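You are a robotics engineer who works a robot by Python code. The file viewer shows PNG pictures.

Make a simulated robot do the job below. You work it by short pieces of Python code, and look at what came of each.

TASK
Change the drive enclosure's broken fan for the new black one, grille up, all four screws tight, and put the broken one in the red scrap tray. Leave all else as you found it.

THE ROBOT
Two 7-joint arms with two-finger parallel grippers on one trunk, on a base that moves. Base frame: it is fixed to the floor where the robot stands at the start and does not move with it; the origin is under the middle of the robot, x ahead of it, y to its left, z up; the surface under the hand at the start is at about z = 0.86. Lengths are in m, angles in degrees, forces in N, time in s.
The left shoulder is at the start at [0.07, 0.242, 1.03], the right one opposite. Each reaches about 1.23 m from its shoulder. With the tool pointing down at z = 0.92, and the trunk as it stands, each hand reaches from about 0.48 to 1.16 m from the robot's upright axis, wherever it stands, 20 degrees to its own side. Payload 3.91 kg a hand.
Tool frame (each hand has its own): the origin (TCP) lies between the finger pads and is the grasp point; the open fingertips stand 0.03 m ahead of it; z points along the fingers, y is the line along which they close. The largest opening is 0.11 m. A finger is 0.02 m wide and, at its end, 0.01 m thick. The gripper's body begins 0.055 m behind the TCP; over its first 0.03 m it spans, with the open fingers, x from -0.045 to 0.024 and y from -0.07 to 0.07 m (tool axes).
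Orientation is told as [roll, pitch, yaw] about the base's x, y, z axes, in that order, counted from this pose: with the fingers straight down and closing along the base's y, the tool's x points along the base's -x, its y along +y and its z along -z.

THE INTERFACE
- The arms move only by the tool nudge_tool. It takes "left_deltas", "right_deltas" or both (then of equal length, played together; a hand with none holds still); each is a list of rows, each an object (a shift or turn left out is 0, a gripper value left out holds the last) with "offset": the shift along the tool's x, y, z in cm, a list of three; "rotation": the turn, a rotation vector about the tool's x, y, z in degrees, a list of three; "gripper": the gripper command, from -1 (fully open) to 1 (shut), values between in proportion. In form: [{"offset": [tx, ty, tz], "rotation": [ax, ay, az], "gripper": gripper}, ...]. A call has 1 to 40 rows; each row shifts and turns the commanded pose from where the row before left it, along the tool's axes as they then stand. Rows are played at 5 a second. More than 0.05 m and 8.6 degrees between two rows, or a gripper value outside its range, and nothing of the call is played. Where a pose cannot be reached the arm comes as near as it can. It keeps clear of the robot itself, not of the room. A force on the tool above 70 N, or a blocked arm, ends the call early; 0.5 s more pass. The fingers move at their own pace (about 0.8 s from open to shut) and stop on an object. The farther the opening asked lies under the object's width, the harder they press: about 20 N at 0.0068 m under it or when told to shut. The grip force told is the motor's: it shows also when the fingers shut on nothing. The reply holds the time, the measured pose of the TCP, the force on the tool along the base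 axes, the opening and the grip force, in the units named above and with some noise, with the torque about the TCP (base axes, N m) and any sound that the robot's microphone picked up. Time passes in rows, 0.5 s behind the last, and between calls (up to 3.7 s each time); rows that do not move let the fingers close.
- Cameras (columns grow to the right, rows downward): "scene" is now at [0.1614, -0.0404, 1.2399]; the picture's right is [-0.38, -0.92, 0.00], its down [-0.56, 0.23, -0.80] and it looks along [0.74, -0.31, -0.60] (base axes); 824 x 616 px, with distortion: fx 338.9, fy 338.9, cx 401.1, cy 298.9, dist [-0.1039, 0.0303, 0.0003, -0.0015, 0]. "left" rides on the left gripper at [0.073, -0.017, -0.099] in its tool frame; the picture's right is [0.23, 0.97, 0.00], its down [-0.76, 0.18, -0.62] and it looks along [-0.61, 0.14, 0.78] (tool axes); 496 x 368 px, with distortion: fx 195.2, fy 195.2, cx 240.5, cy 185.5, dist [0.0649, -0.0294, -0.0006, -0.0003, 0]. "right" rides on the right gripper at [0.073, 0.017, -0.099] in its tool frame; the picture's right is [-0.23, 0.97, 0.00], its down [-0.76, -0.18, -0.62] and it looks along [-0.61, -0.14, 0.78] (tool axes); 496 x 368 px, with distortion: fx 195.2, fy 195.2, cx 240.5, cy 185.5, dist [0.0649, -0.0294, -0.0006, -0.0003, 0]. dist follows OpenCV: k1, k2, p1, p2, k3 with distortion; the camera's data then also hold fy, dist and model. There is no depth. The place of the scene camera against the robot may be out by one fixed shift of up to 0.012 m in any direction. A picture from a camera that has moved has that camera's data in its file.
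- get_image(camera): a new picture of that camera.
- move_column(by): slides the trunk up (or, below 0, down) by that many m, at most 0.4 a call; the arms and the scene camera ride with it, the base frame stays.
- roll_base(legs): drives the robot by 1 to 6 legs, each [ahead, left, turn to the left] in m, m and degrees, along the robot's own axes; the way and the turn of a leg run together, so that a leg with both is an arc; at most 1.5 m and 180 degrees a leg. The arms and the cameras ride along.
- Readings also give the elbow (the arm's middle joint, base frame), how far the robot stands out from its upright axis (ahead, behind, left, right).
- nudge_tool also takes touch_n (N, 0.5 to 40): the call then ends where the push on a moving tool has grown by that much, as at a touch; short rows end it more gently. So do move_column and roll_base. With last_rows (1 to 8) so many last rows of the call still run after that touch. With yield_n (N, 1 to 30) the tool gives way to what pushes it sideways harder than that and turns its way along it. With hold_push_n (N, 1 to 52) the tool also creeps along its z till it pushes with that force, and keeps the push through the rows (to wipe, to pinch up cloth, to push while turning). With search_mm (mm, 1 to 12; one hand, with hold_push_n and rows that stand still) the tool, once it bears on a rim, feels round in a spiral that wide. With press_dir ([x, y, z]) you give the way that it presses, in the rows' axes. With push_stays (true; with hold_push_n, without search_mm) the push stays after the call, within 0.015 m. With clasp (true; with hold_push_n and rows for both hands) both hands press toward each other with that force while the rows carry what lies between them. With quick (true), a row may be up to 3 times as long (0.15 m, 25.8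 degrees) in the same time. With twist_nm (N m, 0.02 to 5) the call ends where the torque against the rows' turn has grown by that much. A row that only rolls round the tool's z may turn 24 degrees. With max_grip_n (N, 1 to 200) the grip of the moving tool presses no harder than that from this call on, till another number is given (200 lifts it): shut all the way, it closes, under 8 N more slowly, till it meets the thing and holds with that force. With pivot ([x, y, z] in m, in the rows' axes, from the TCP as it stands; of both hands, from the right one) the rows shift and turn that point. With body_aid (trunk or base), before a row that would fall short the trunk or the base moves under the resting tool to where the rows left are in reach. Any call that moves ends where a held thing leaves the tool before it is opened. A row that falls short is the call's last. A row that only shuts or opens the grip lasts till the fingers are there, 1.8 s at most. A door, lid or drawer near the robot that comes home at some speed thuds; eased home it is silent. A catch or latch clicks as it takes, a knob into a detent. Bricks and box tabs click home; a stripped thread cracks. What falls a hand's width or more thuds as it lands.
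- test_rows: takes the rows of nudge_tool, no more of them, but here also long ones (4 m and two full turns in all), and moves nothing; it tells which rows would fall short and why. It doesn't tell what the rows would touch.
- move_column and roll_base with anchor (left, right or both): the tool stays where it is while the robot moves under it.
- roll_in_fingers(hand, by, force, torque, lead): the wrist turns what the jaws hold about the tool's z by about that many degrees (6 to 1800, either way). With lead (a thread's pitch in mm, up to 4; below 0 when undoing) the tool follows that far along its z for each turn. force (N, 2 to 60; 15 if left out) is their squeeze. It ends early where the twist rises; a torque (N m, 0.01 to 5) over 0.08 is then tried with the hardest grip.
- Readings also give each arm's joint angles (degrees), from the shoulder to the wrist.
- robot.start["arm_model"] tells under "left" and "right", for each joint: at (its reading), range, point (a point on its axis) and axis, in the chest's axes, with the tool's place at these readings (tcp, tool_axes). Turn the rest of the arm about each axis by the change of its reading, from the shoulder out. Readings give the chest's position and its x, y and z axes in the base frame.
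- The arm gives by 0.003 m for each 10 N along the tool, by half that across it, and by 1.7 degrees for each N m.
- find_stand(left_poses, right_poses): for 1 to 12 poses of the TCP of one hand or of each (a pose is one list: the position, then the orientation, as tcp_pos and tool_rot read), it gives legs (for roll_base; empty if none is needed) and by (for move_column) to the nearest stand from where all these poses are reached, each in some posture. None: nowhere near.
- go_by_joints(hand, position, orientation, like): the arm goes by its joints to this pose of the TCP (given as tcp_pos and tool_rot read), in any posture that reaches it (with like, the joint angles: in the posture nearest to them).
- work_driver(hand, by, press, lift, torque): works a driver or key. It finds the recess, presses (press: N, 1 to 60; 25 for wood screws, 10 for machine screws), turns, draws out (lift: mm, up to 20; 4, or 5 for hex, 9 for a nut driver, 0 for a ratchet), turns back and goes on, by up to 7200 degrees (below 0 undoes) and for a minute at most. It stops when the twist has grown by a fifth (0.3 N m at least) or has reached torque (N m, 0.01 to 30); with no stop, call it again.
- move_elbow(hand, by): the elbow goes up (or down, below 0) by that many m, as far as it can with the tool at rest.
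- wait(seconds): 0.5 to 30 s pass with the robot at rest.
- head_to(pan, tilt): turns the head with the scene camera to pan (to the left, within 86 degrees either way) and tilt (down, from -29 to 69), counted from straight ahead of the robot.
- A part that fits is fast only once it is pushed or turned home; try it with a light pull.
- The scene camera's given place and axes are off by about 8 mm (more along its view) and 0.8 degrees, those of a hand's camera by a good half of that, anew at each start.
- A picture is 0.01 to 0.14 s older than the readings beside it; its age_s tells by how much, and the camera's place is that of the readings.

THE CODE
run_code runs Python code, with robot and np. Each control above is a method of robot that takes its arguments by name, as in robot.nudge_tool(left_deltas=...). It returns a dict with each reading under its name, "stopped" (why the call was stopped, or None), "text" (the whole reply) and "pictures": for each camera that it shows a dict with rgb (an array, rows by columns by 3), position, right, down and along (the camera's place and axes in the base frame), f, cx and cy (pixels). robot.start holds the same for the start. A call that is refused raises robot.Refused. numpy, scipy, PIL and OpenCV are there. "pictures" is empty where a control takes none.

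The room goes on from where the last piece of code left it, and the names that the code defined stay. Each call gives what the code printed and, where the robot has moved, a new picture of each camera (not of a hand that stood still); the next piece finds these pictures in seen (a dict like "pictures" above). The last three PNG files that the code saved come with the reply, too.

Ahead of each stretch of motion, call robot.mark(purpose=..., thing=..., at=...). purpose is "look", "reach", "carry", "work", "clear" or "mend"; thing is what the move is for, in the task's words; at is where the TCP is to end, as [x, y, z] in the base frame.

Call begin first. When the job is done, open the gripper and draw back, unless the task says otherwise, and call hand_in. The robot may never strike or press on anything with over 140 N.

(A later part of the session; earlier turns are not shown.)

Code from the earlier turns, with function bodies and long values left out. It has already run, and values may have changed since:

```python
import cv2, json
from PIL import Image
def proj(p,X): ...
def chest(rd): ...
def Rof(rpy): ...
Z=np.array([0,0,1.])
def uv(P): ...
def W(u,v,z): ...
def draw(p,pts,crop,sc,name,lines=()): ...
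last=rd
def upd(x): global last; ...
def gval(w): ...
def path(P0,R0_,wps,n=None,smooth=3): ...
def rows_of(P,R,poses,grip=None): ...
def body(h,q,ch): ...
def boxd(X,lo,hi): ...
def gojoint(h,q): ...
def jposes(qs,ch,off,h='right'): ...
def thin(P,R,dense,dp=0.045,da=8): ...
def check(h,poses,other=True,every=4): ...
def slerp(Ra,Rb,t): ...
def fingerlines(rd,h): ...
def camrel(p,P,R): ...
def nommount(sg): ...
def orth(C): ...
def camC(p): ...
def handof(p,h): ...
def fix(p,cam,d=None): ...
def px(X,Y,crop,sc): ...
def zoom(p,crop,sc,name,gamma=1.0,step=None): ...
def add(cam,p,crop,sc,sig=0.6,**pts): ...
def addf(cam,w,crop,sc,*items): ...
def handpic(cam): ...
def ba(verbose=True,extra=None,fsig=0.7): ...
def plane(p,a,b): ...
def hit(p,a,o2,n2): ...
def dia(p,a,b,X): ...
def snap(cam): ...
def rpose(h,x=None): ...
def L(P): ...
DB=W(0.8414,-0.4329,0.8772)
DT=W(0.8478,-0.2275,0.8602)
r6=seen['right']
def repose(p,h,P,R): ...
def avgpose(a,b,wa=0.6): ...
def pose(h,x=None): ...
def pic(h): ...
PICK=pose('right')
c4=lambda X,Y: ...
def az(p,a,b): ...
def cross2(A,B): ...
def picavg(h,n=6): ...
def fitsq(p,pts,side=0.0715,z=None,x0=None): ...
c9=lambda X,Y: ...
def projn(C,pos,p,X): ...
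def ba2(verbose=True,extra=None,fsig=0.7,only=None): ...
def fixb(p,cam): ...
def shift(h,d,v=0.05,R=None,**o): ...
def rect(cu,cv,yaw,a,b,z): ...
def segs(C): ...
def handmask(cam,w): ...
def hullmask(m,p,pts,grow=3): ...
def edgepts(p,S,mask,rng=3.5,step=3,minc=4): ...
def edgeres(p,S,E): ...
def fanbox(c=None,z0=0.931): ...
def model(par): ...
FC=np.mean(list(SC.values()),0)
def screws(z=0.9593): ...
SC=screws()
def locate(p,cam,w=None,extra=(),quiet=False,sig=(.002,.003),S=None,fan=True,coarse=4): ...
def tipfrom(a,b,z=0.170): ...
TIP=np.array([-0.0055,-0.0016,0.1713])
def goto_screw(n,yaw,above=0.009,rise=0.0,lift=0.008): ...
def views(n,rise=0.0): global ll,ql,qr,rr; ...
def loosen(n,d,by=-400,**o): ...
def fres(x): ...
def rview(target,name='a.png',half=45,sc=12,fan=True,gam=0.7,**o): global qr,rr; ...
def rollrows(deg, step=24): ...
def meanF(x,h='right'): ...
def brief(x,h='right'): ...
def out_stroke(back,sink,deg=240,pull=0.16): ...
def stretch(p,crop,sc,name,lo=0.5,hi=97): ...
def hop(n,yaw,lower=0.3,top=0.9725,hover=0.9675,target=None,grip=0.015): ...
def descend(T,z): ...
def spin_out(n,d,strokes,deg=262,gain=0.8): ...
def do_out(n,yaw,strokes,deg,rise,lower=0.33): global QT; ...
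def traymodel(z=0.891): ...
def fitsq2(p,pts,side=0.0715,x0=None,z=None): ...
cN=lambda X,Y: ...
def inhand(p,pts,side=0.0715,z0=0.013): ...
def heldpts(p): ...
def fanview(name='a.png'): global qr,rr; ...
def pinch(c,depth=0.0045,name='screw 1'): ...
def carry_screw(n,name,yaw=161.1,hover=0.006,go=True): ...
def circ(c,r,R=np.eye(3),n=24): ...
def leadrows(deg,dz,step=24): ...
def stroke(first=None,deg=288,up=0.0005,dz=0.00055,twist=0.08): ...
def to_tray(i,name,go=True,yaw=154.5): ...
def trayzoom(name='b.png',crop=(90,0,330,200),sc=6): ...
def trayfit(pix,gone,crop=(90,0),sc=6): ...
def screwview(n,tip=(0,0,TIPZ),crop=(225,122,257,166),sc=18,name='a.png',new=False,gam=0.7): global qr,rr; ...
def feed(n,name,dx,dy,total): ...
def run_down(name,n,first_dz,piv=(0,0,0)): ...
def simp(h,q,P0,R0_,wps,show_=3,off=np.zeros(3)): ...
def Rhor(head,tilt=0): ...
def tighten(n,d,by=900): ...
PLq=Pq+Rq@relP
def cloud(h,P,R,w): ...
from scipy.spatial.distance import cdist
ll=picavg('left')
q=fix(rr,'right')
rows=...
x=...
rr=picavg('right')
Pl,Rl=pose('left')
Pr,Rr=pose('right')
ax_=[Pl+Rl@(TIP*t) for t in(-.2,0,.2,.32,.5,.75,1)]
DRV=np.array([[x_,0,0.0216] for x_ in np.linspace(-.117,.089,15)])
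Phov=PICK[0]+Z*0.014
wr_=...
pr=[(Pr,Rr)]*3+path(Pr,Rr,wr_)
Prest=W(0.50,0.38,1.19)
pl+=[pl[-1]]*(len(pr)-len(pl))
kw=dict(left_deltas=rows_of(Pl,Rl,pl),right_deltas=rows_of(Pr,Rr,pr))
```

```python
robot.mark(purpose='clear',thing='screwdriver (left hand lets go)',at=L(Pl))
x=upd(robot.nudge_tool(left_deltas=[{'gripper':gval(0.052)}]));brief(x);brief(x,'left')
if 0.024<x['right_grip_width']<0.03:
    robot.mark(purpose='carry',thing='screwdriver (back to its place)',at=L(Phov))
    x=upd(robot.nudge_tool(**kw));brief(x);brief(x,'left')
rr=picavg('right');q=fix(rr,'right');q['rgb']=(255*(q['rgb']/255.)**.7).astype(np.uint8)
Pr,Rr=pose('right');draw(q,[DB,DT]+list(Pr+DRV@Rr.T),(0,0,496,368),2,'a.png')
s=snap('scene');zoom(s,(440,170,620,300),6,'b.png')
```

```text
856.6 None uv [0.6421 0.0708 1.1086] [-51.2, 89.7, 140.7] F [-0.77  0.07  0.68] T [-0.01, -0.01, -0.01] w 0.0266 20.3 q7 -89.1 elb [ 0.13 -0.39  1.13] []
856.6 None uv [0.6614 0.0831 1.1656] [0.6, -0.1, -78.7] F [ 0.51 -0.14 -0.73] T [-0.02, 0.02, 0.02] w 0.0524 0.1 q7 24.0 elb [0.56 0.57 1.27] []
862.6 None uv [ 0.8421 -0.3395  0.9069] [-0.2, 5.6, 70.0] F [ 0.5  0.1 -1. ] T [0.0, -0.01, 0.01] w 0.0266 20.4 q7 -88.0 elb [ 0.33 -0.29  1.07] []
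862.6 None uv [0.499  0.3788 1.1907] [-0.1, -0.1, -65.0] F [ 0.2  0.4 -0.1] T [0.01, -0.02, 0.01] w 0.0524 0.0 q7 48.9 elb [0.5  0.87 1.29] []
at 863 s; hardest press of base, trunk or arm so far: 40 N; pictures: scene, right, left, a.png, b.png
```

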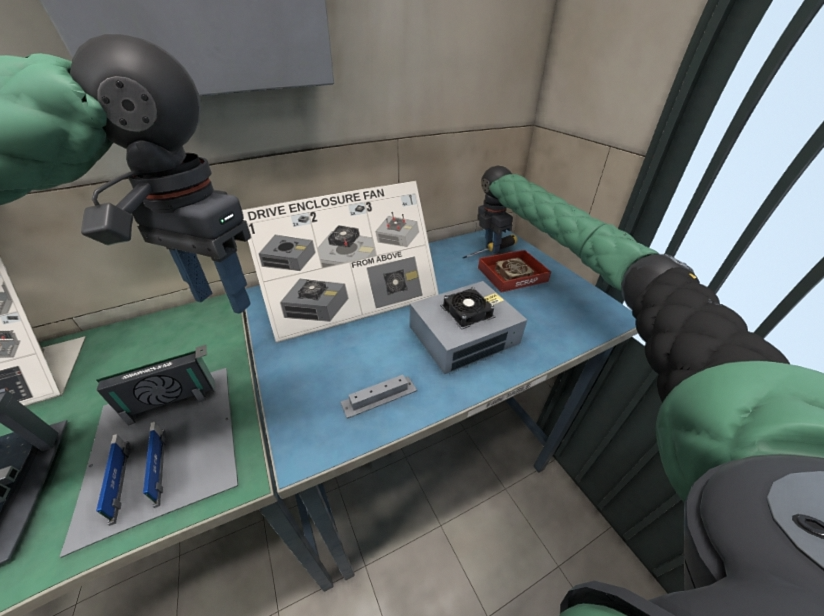

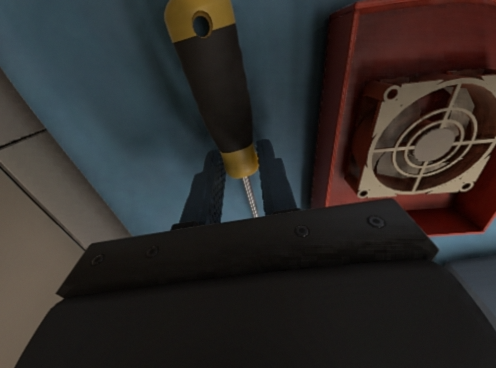

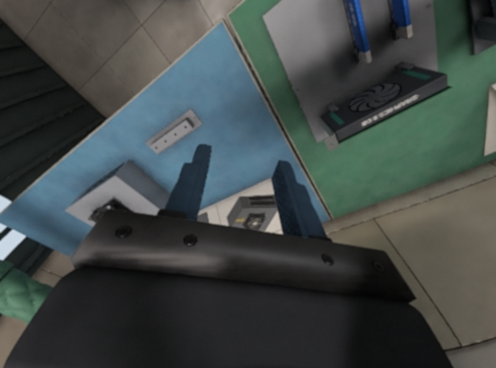

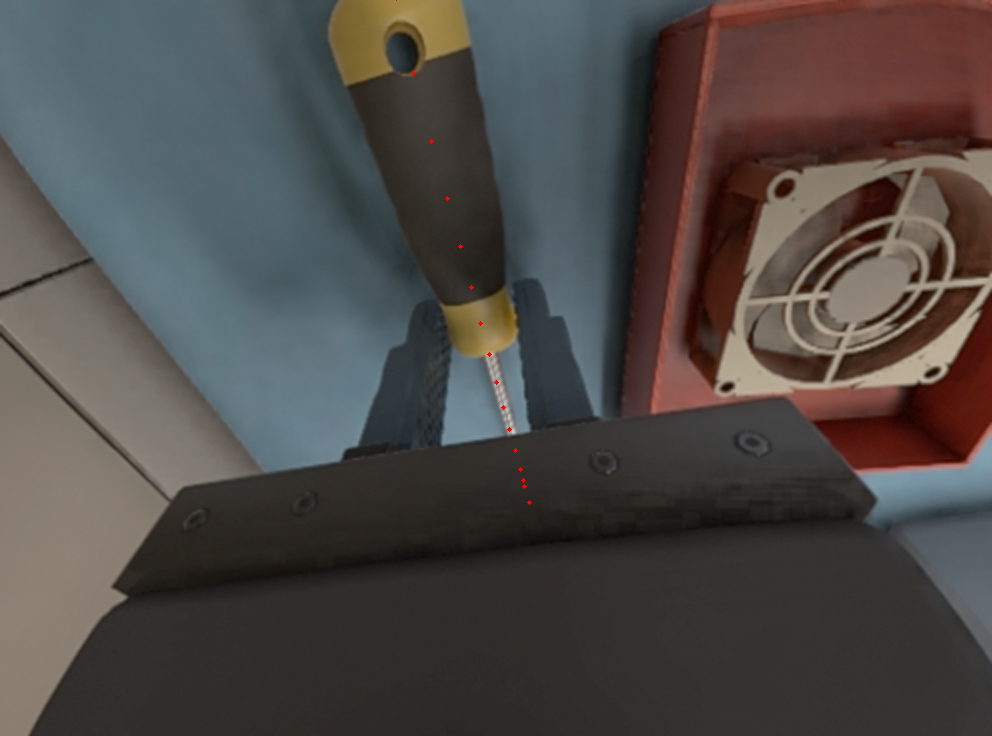

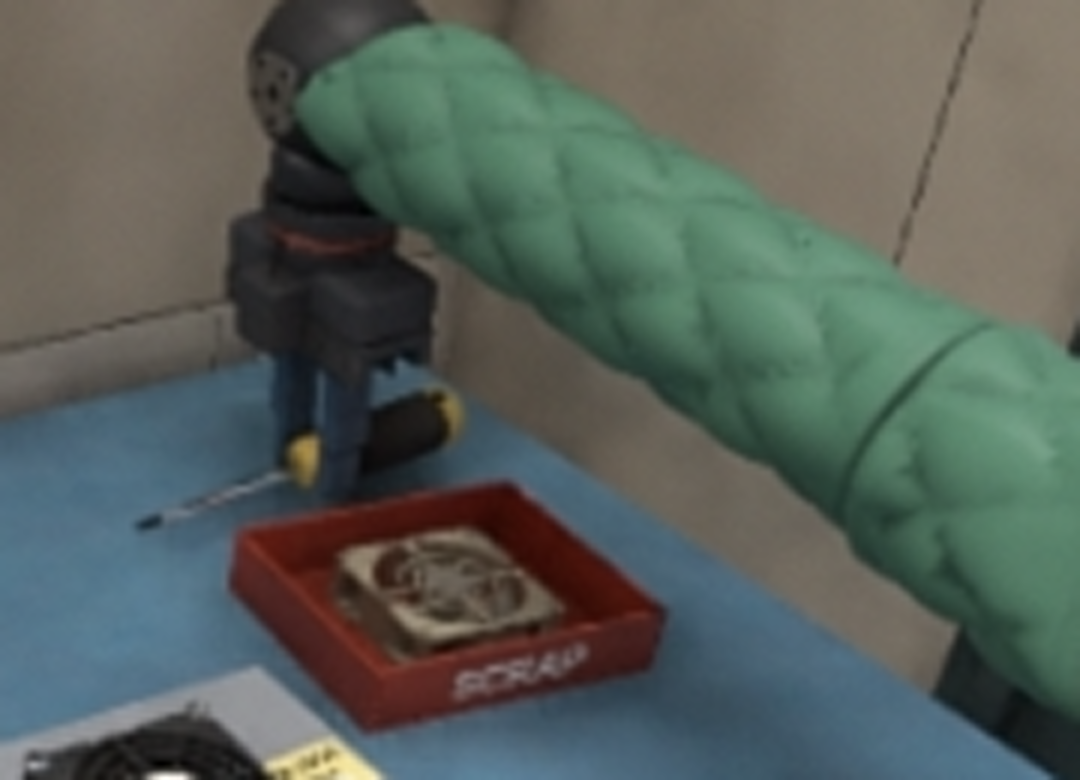

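```python
robot.mark(purpose='carry',thing='screwdriver (back to its place)',at=L(PICK[0]))
ps=[(PICK[0]+Z*dz,PICK[1]) for dz in(.010,.006,.003,.001,-.001,-.002,-.003)]
x=upd(robot.nudge_tool(right_deltas=rows_of(Pr,Rr,ps),touch_n=3));brief(x)
rr=picavg('right')
g=lambda p:(255*(p['rgb']/255.)**.7).astype(np.uint8)
Image.fromarray(np.hstack([g(r6),g(rr)])).resize((1488,552),Image.BICUBIC).save('a.png')
```

```text
864.2 stopped in row 6 (right hand): the force on the tool changed by as much as was asked; the commanded pose now lies on the row's line, as far along as the tool got uv [ 0.8436 -0.3377  0.8944] [0.1, 4.8, 70.0] F [1.3 0.4 0.7] T [-0.02, -0.03, -0.01] w 0.0266 19.9 q7 -88.6 elb [ 0.34 -0.29  1.07] ["stopped in row 6 (right hand): the force on the tool changed by as much as was asked; the commanded pose now lies on the row's line, as far along as the tool got"]
at 864 s; hardest press of base, trunk or arm so far: 40 N; pictures: scene, right, a.png
```

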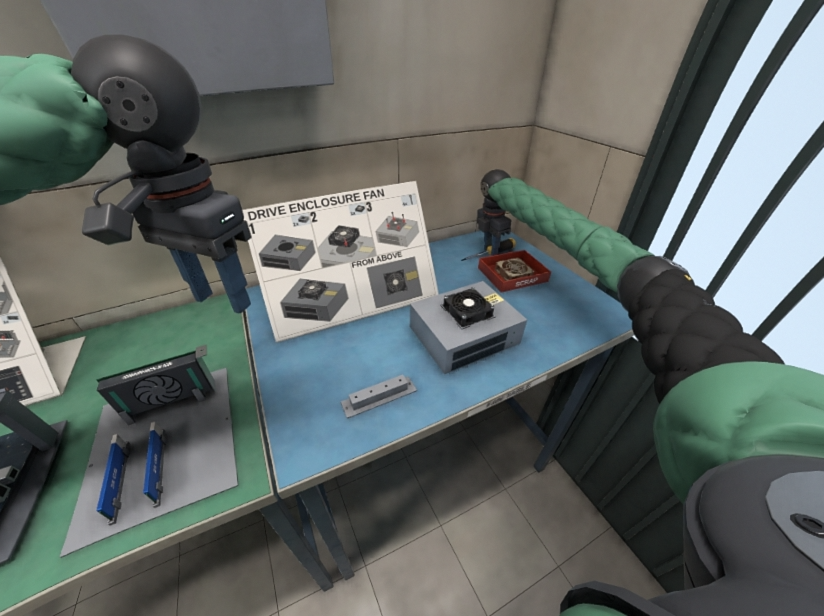

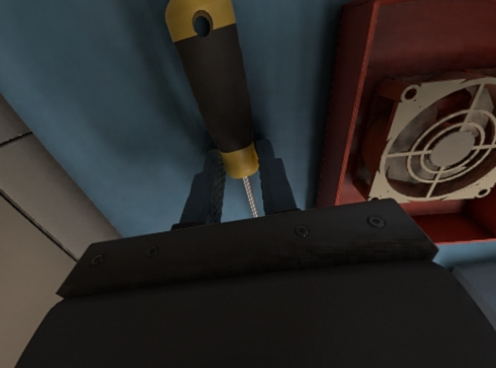

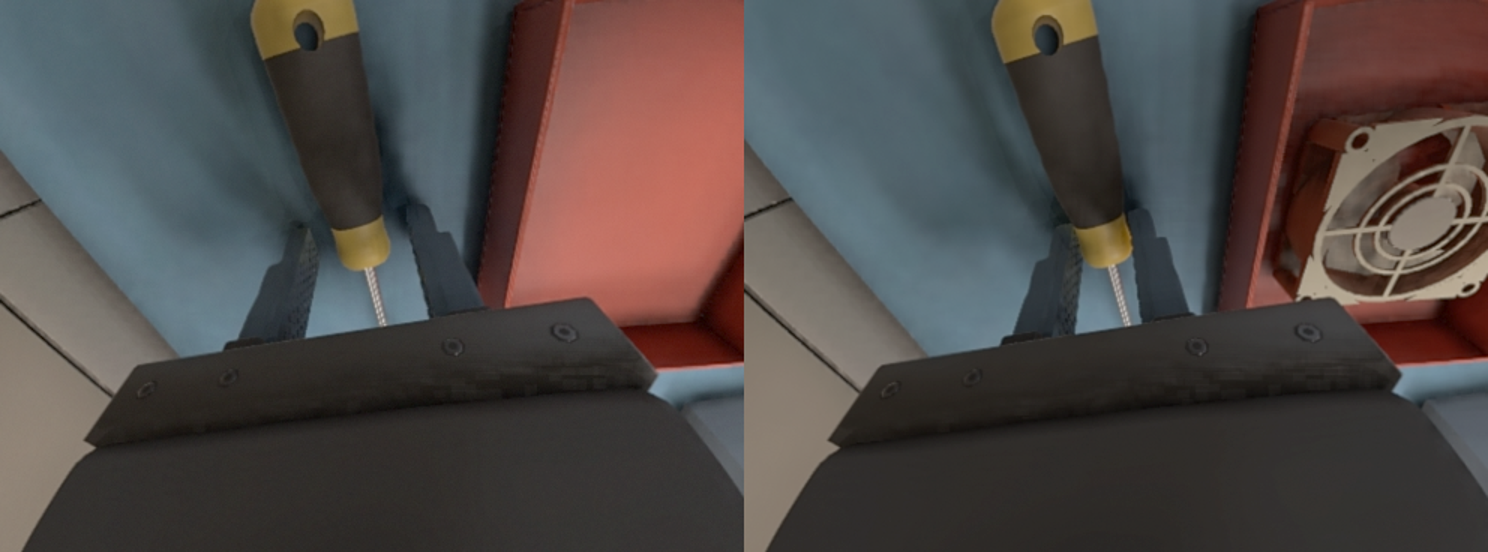

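```python
Pr,Rr=pose('right');Pend=W(0.62,-0.27,1.10)
robot.mark(purpose='clear',thing='screwdriver',at=L(Pend))
x=upd(robot.nudge_tool(right_deltas=[{'gripper':gval(0.048)}]));brief(x)
ps=path(Pr,Rr,[(Pr+Z*0.07,None,.1),(Pend,Rof([0,0,90]),.18)])
check('right',ps,other=False,every=6)
x=upd(robot.nudge_tool(right_deltas=rows_of(Pr,Rr,ps,{6:-1})));brief(x);brief(x,'left')
s=picavg('scene');zoom(s,(380,200,600,390),6,'a.png',0.85)
rr=picavg('right');Image.fromarray(g(rr)).resize((992,736),Image.BICUBIC).save('b.png')
Image.fromarray(np.hstack([cv2.resize(robot.start['pictures']['scene']['rgb'],(824,616)),s['rgb']])).save('c.png')
```

```text
865.0 None uv [ 0.844  -0.3392  0.8929] [0.2, 4.8, 70.0] F [-0.23  0.25  0.27] T [-0.04, 0.03, -0.01] w 0.0475 0.0 q7 -88.7 elb [ 0.34 -0.29  1.07] []
clear [ 0.084  0.068  0.36   0.097  0.114 -0.005] maxerr 0.0
    [ 63.  54. -52.  61.  64. -95. -89.] [ 0.34 -0.29  1.07]
    [  63.   62.  -50.   75.   70. -103.  -88.] [ 0.29 -0.33  1.1 ]
    [  59.   79.  -45.  100.   86. -106.  -89.] [ 0.15 -0.39  1.16]
    [  59.   80.  -45.  101.   87. -106.  -89.] [ 0.15 -0.4   1.17]
868.2 None uv [ 0.6198 -0.2691  1.1005] [0.1, 0.3, 89.9] F [0.  0.5 0.4] T [-0.03, 0.0, 0.02] w 0.1096 0.2 q7 -88.5 elb [ 0.15 -0.39  1.16] []
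868.2 None uv [0.4989 0.3788 1.1908] [-0.1, -0.1, -65.0] F [-0.2  0.2 -0.4] T [-0.01, 0.04, 0.01] w 0.0524 0.0 q7 48.6 elb [0.5  0.87 1.28] []
at 868 s; hardest press of base, trunk or arm so far: 40 N; pictures: scene, right, a.png, b.png, c.png
```

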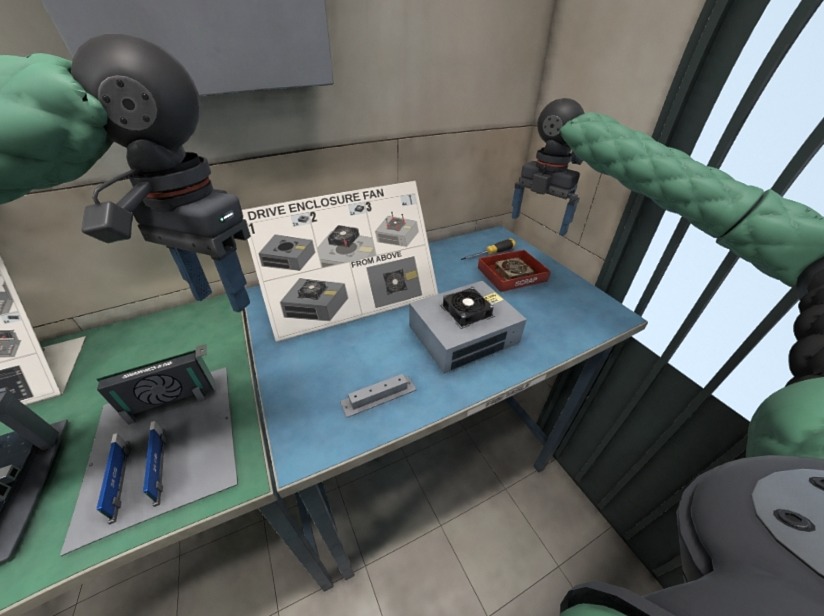

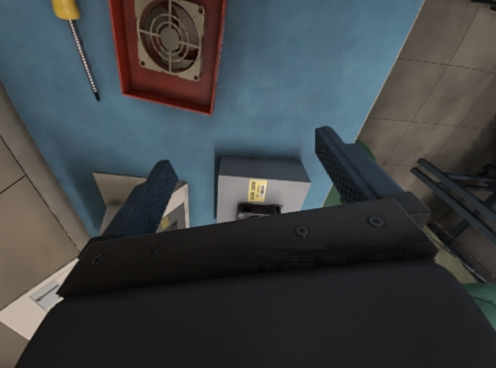

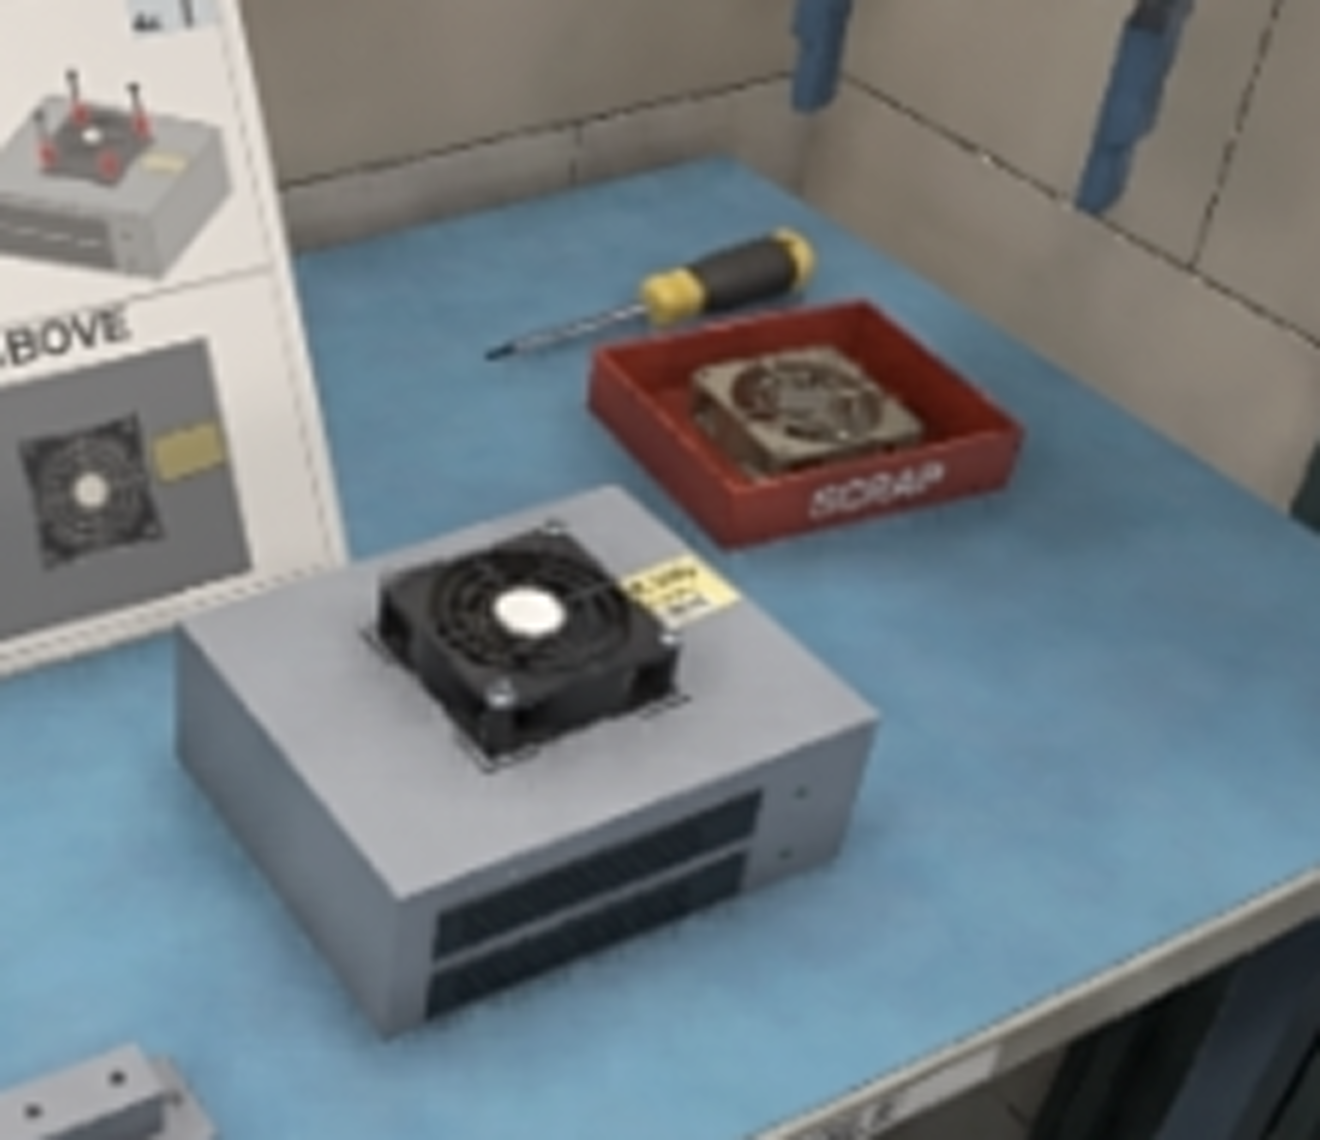

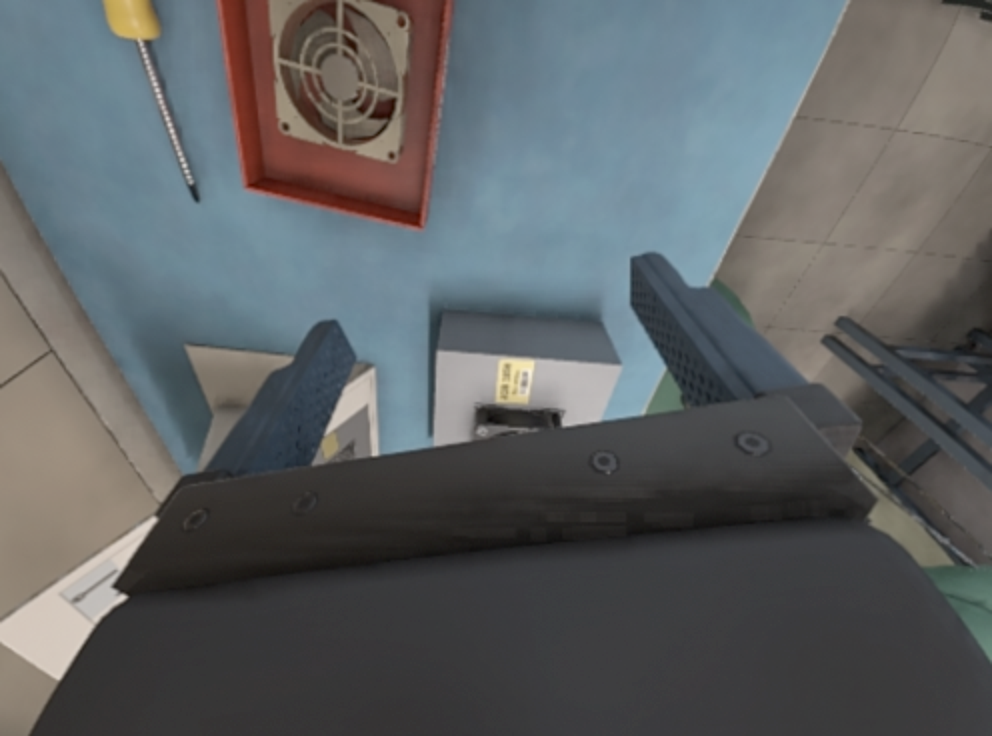

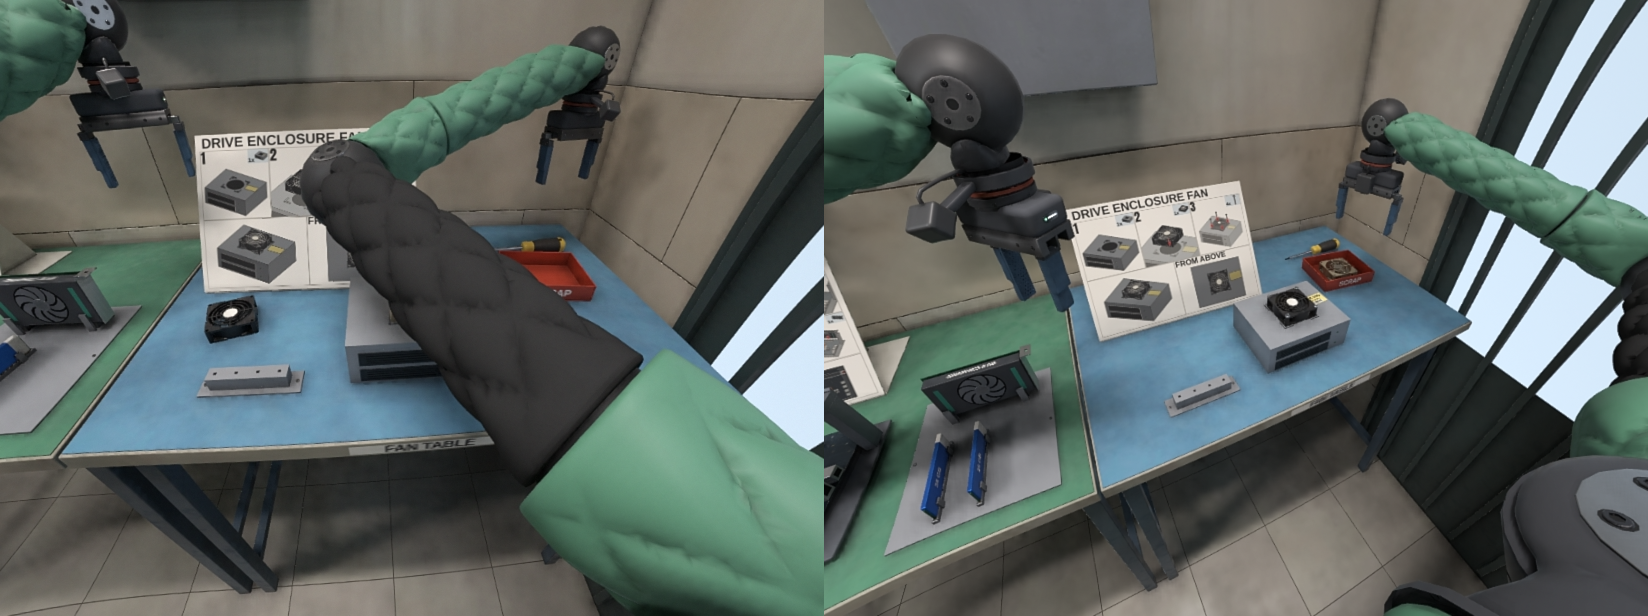

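```python
p0_=fix(robot.start['pictures']['scene'],'scene');p1_=fix(s,'scene')
def top(p,z=0.861):
    us=np.linspace(1.0,0.38,434);vs=np.linspace(0.6,-0.56,812)
    G_=np.array([[W(a,b,z) for b in vs] for a in us]).reshape(-1,3)
    q=proj(p,G_).reshape(len(us),len(vs),2).astype(np.float32)
    return cv2.remap(p['rgb'],q[...,0],q[...,1],cv2.INTER_CUBIC)
Image.fromarray(np.vstack([top(p0_),top(p1_)])).save('a.png')
draw(p1_,[DB,DT]+list(SC.values()),(430,220,560,340),9,'b.png')
print(last['text'])
```

```text
t: 868.2
left_tcp_pos: [0.5926, 0.203, 1.1908]
left_tool_rot: [-0.1, -0.1, -65.0]
left_ft_force: [-0.2, 0.2, -0.4]
left_torque: [-0.01, 0.04, 0.01]
left_grip_width: 0.0524
left_grip_force: 0.0
left_joint angles: [98.2, 31.8, -76.4, 124.8, 105.8, -100.3, 48.6]
left_elbow: [0.749, 0.6728, 1.2837]
right_tcp_pos: [0.504, -0.4501, 1.1005]
right_tool_rot: [0.1, 0.3, 89.9]
right_ft_force: [0.0, 0.5, 0.4]
right_torque: [-0.03, 0.0, 0.02]
right_grip_width: 0.1096
right_grip_force: 0.2
right_joint angles: [58.1, 79.5, -43.7, 102.0, 86.8, -105.4, -88.5]
right_elbow: [0.0151, -0.418, 1.1634]
right joints allow a turn about the tool's z of: [260.0, -80.0]
trunk travel left (down, up): [-0.654, 0.286]
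robot x, y, heading: [0.0747, 0.3709, -18.5]
stands out: [0.734, 0.27, 0.577, 0.856]
chest position: [0.0864, 0.3654, 1.2066]
chest axes: [[0.949, -0.3151, -0.0078], [0.3152, 0.949, 0.0034], [0.0063, -0.0057, 1.0]]
head pan, tilt: [-25.1, 38.1]
hardest press of base, trunk or arm so far: 40 N
stops so far: 3
at 868 s; hardest press of base, trunk or arm so far: 40 N; pictures: a.png, b.png
```

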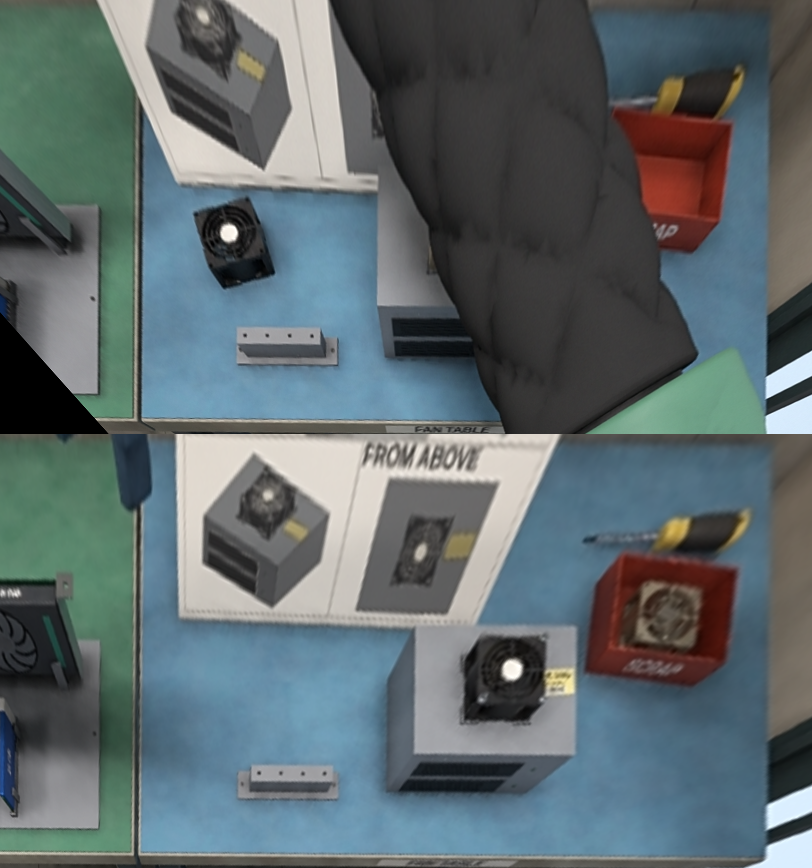

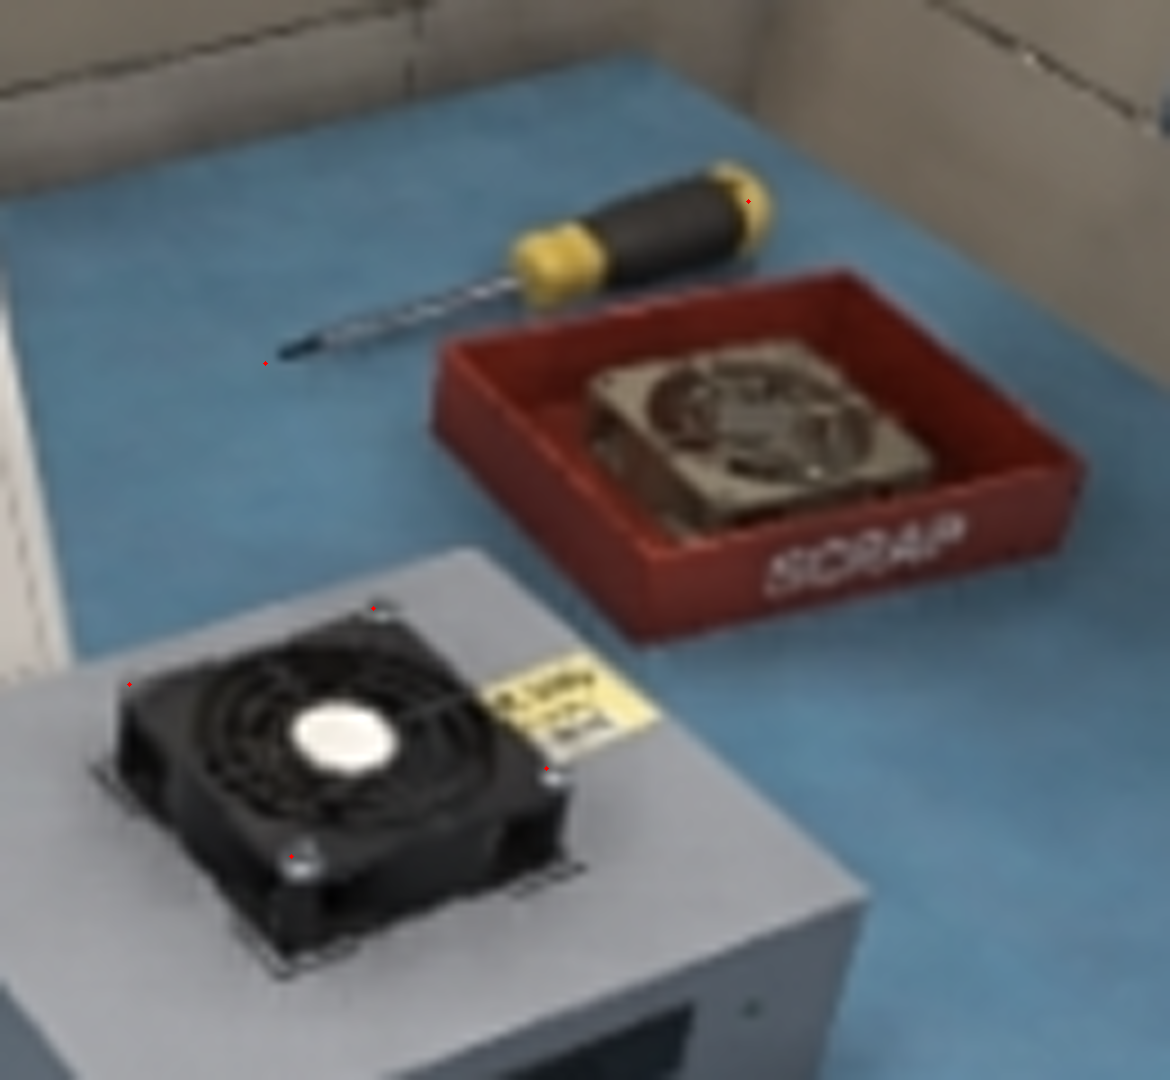

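```python
q=fix(ll,'left');c=proj(q,FC)[0].astype(int);print(c)
q['rgb']=g(q);draw(q,[SC['BL']],(c[0]-45,c[1]-40,c[0]+45,c[1]+40),12,'a.png')
s2_=picavg('scene',12);zoom(s2_,(436,284,500,332),16,'b.png',0.6)
```

```text
[141 124]
at 868 s; hardest press of base, trunk or arm so far: 40 N; pictures: a.png, b.png
```

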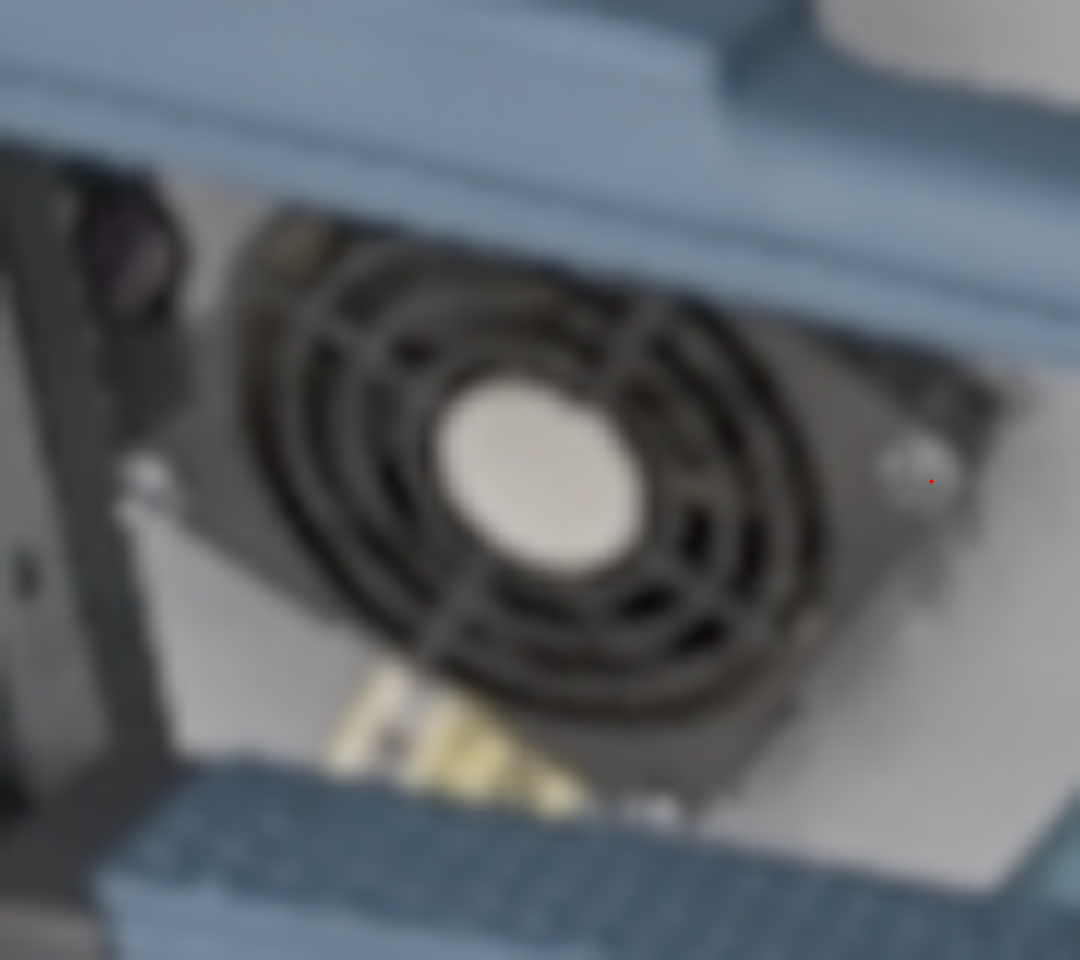

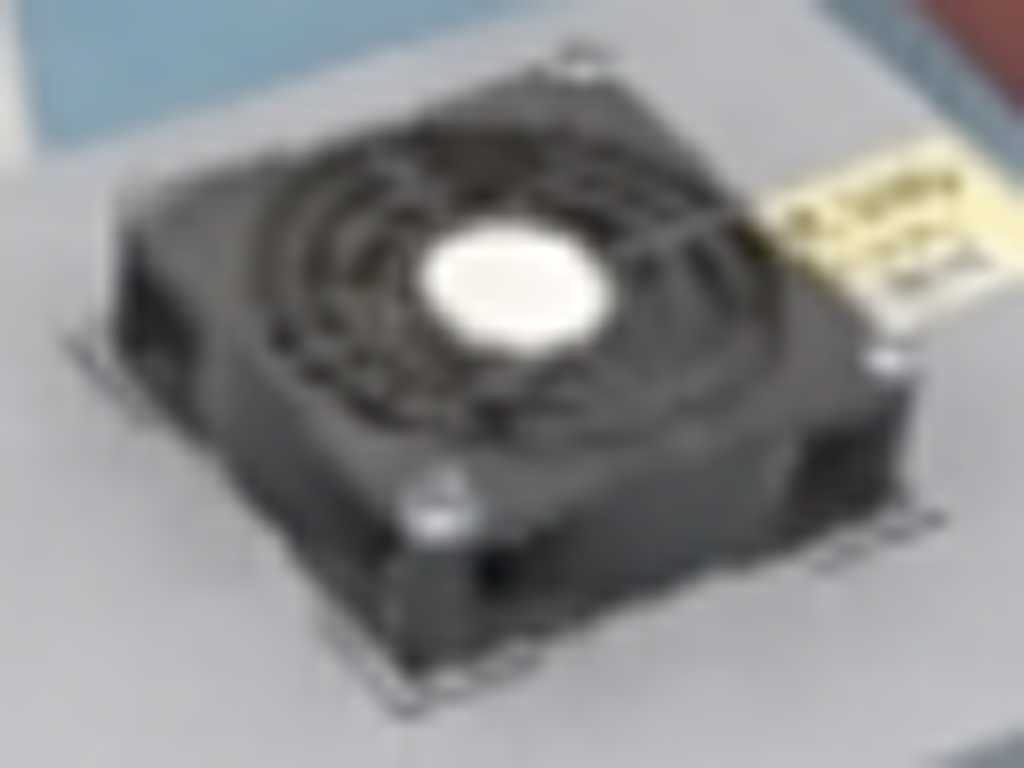

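Request:
hand_in()

```text
Handed in.
```

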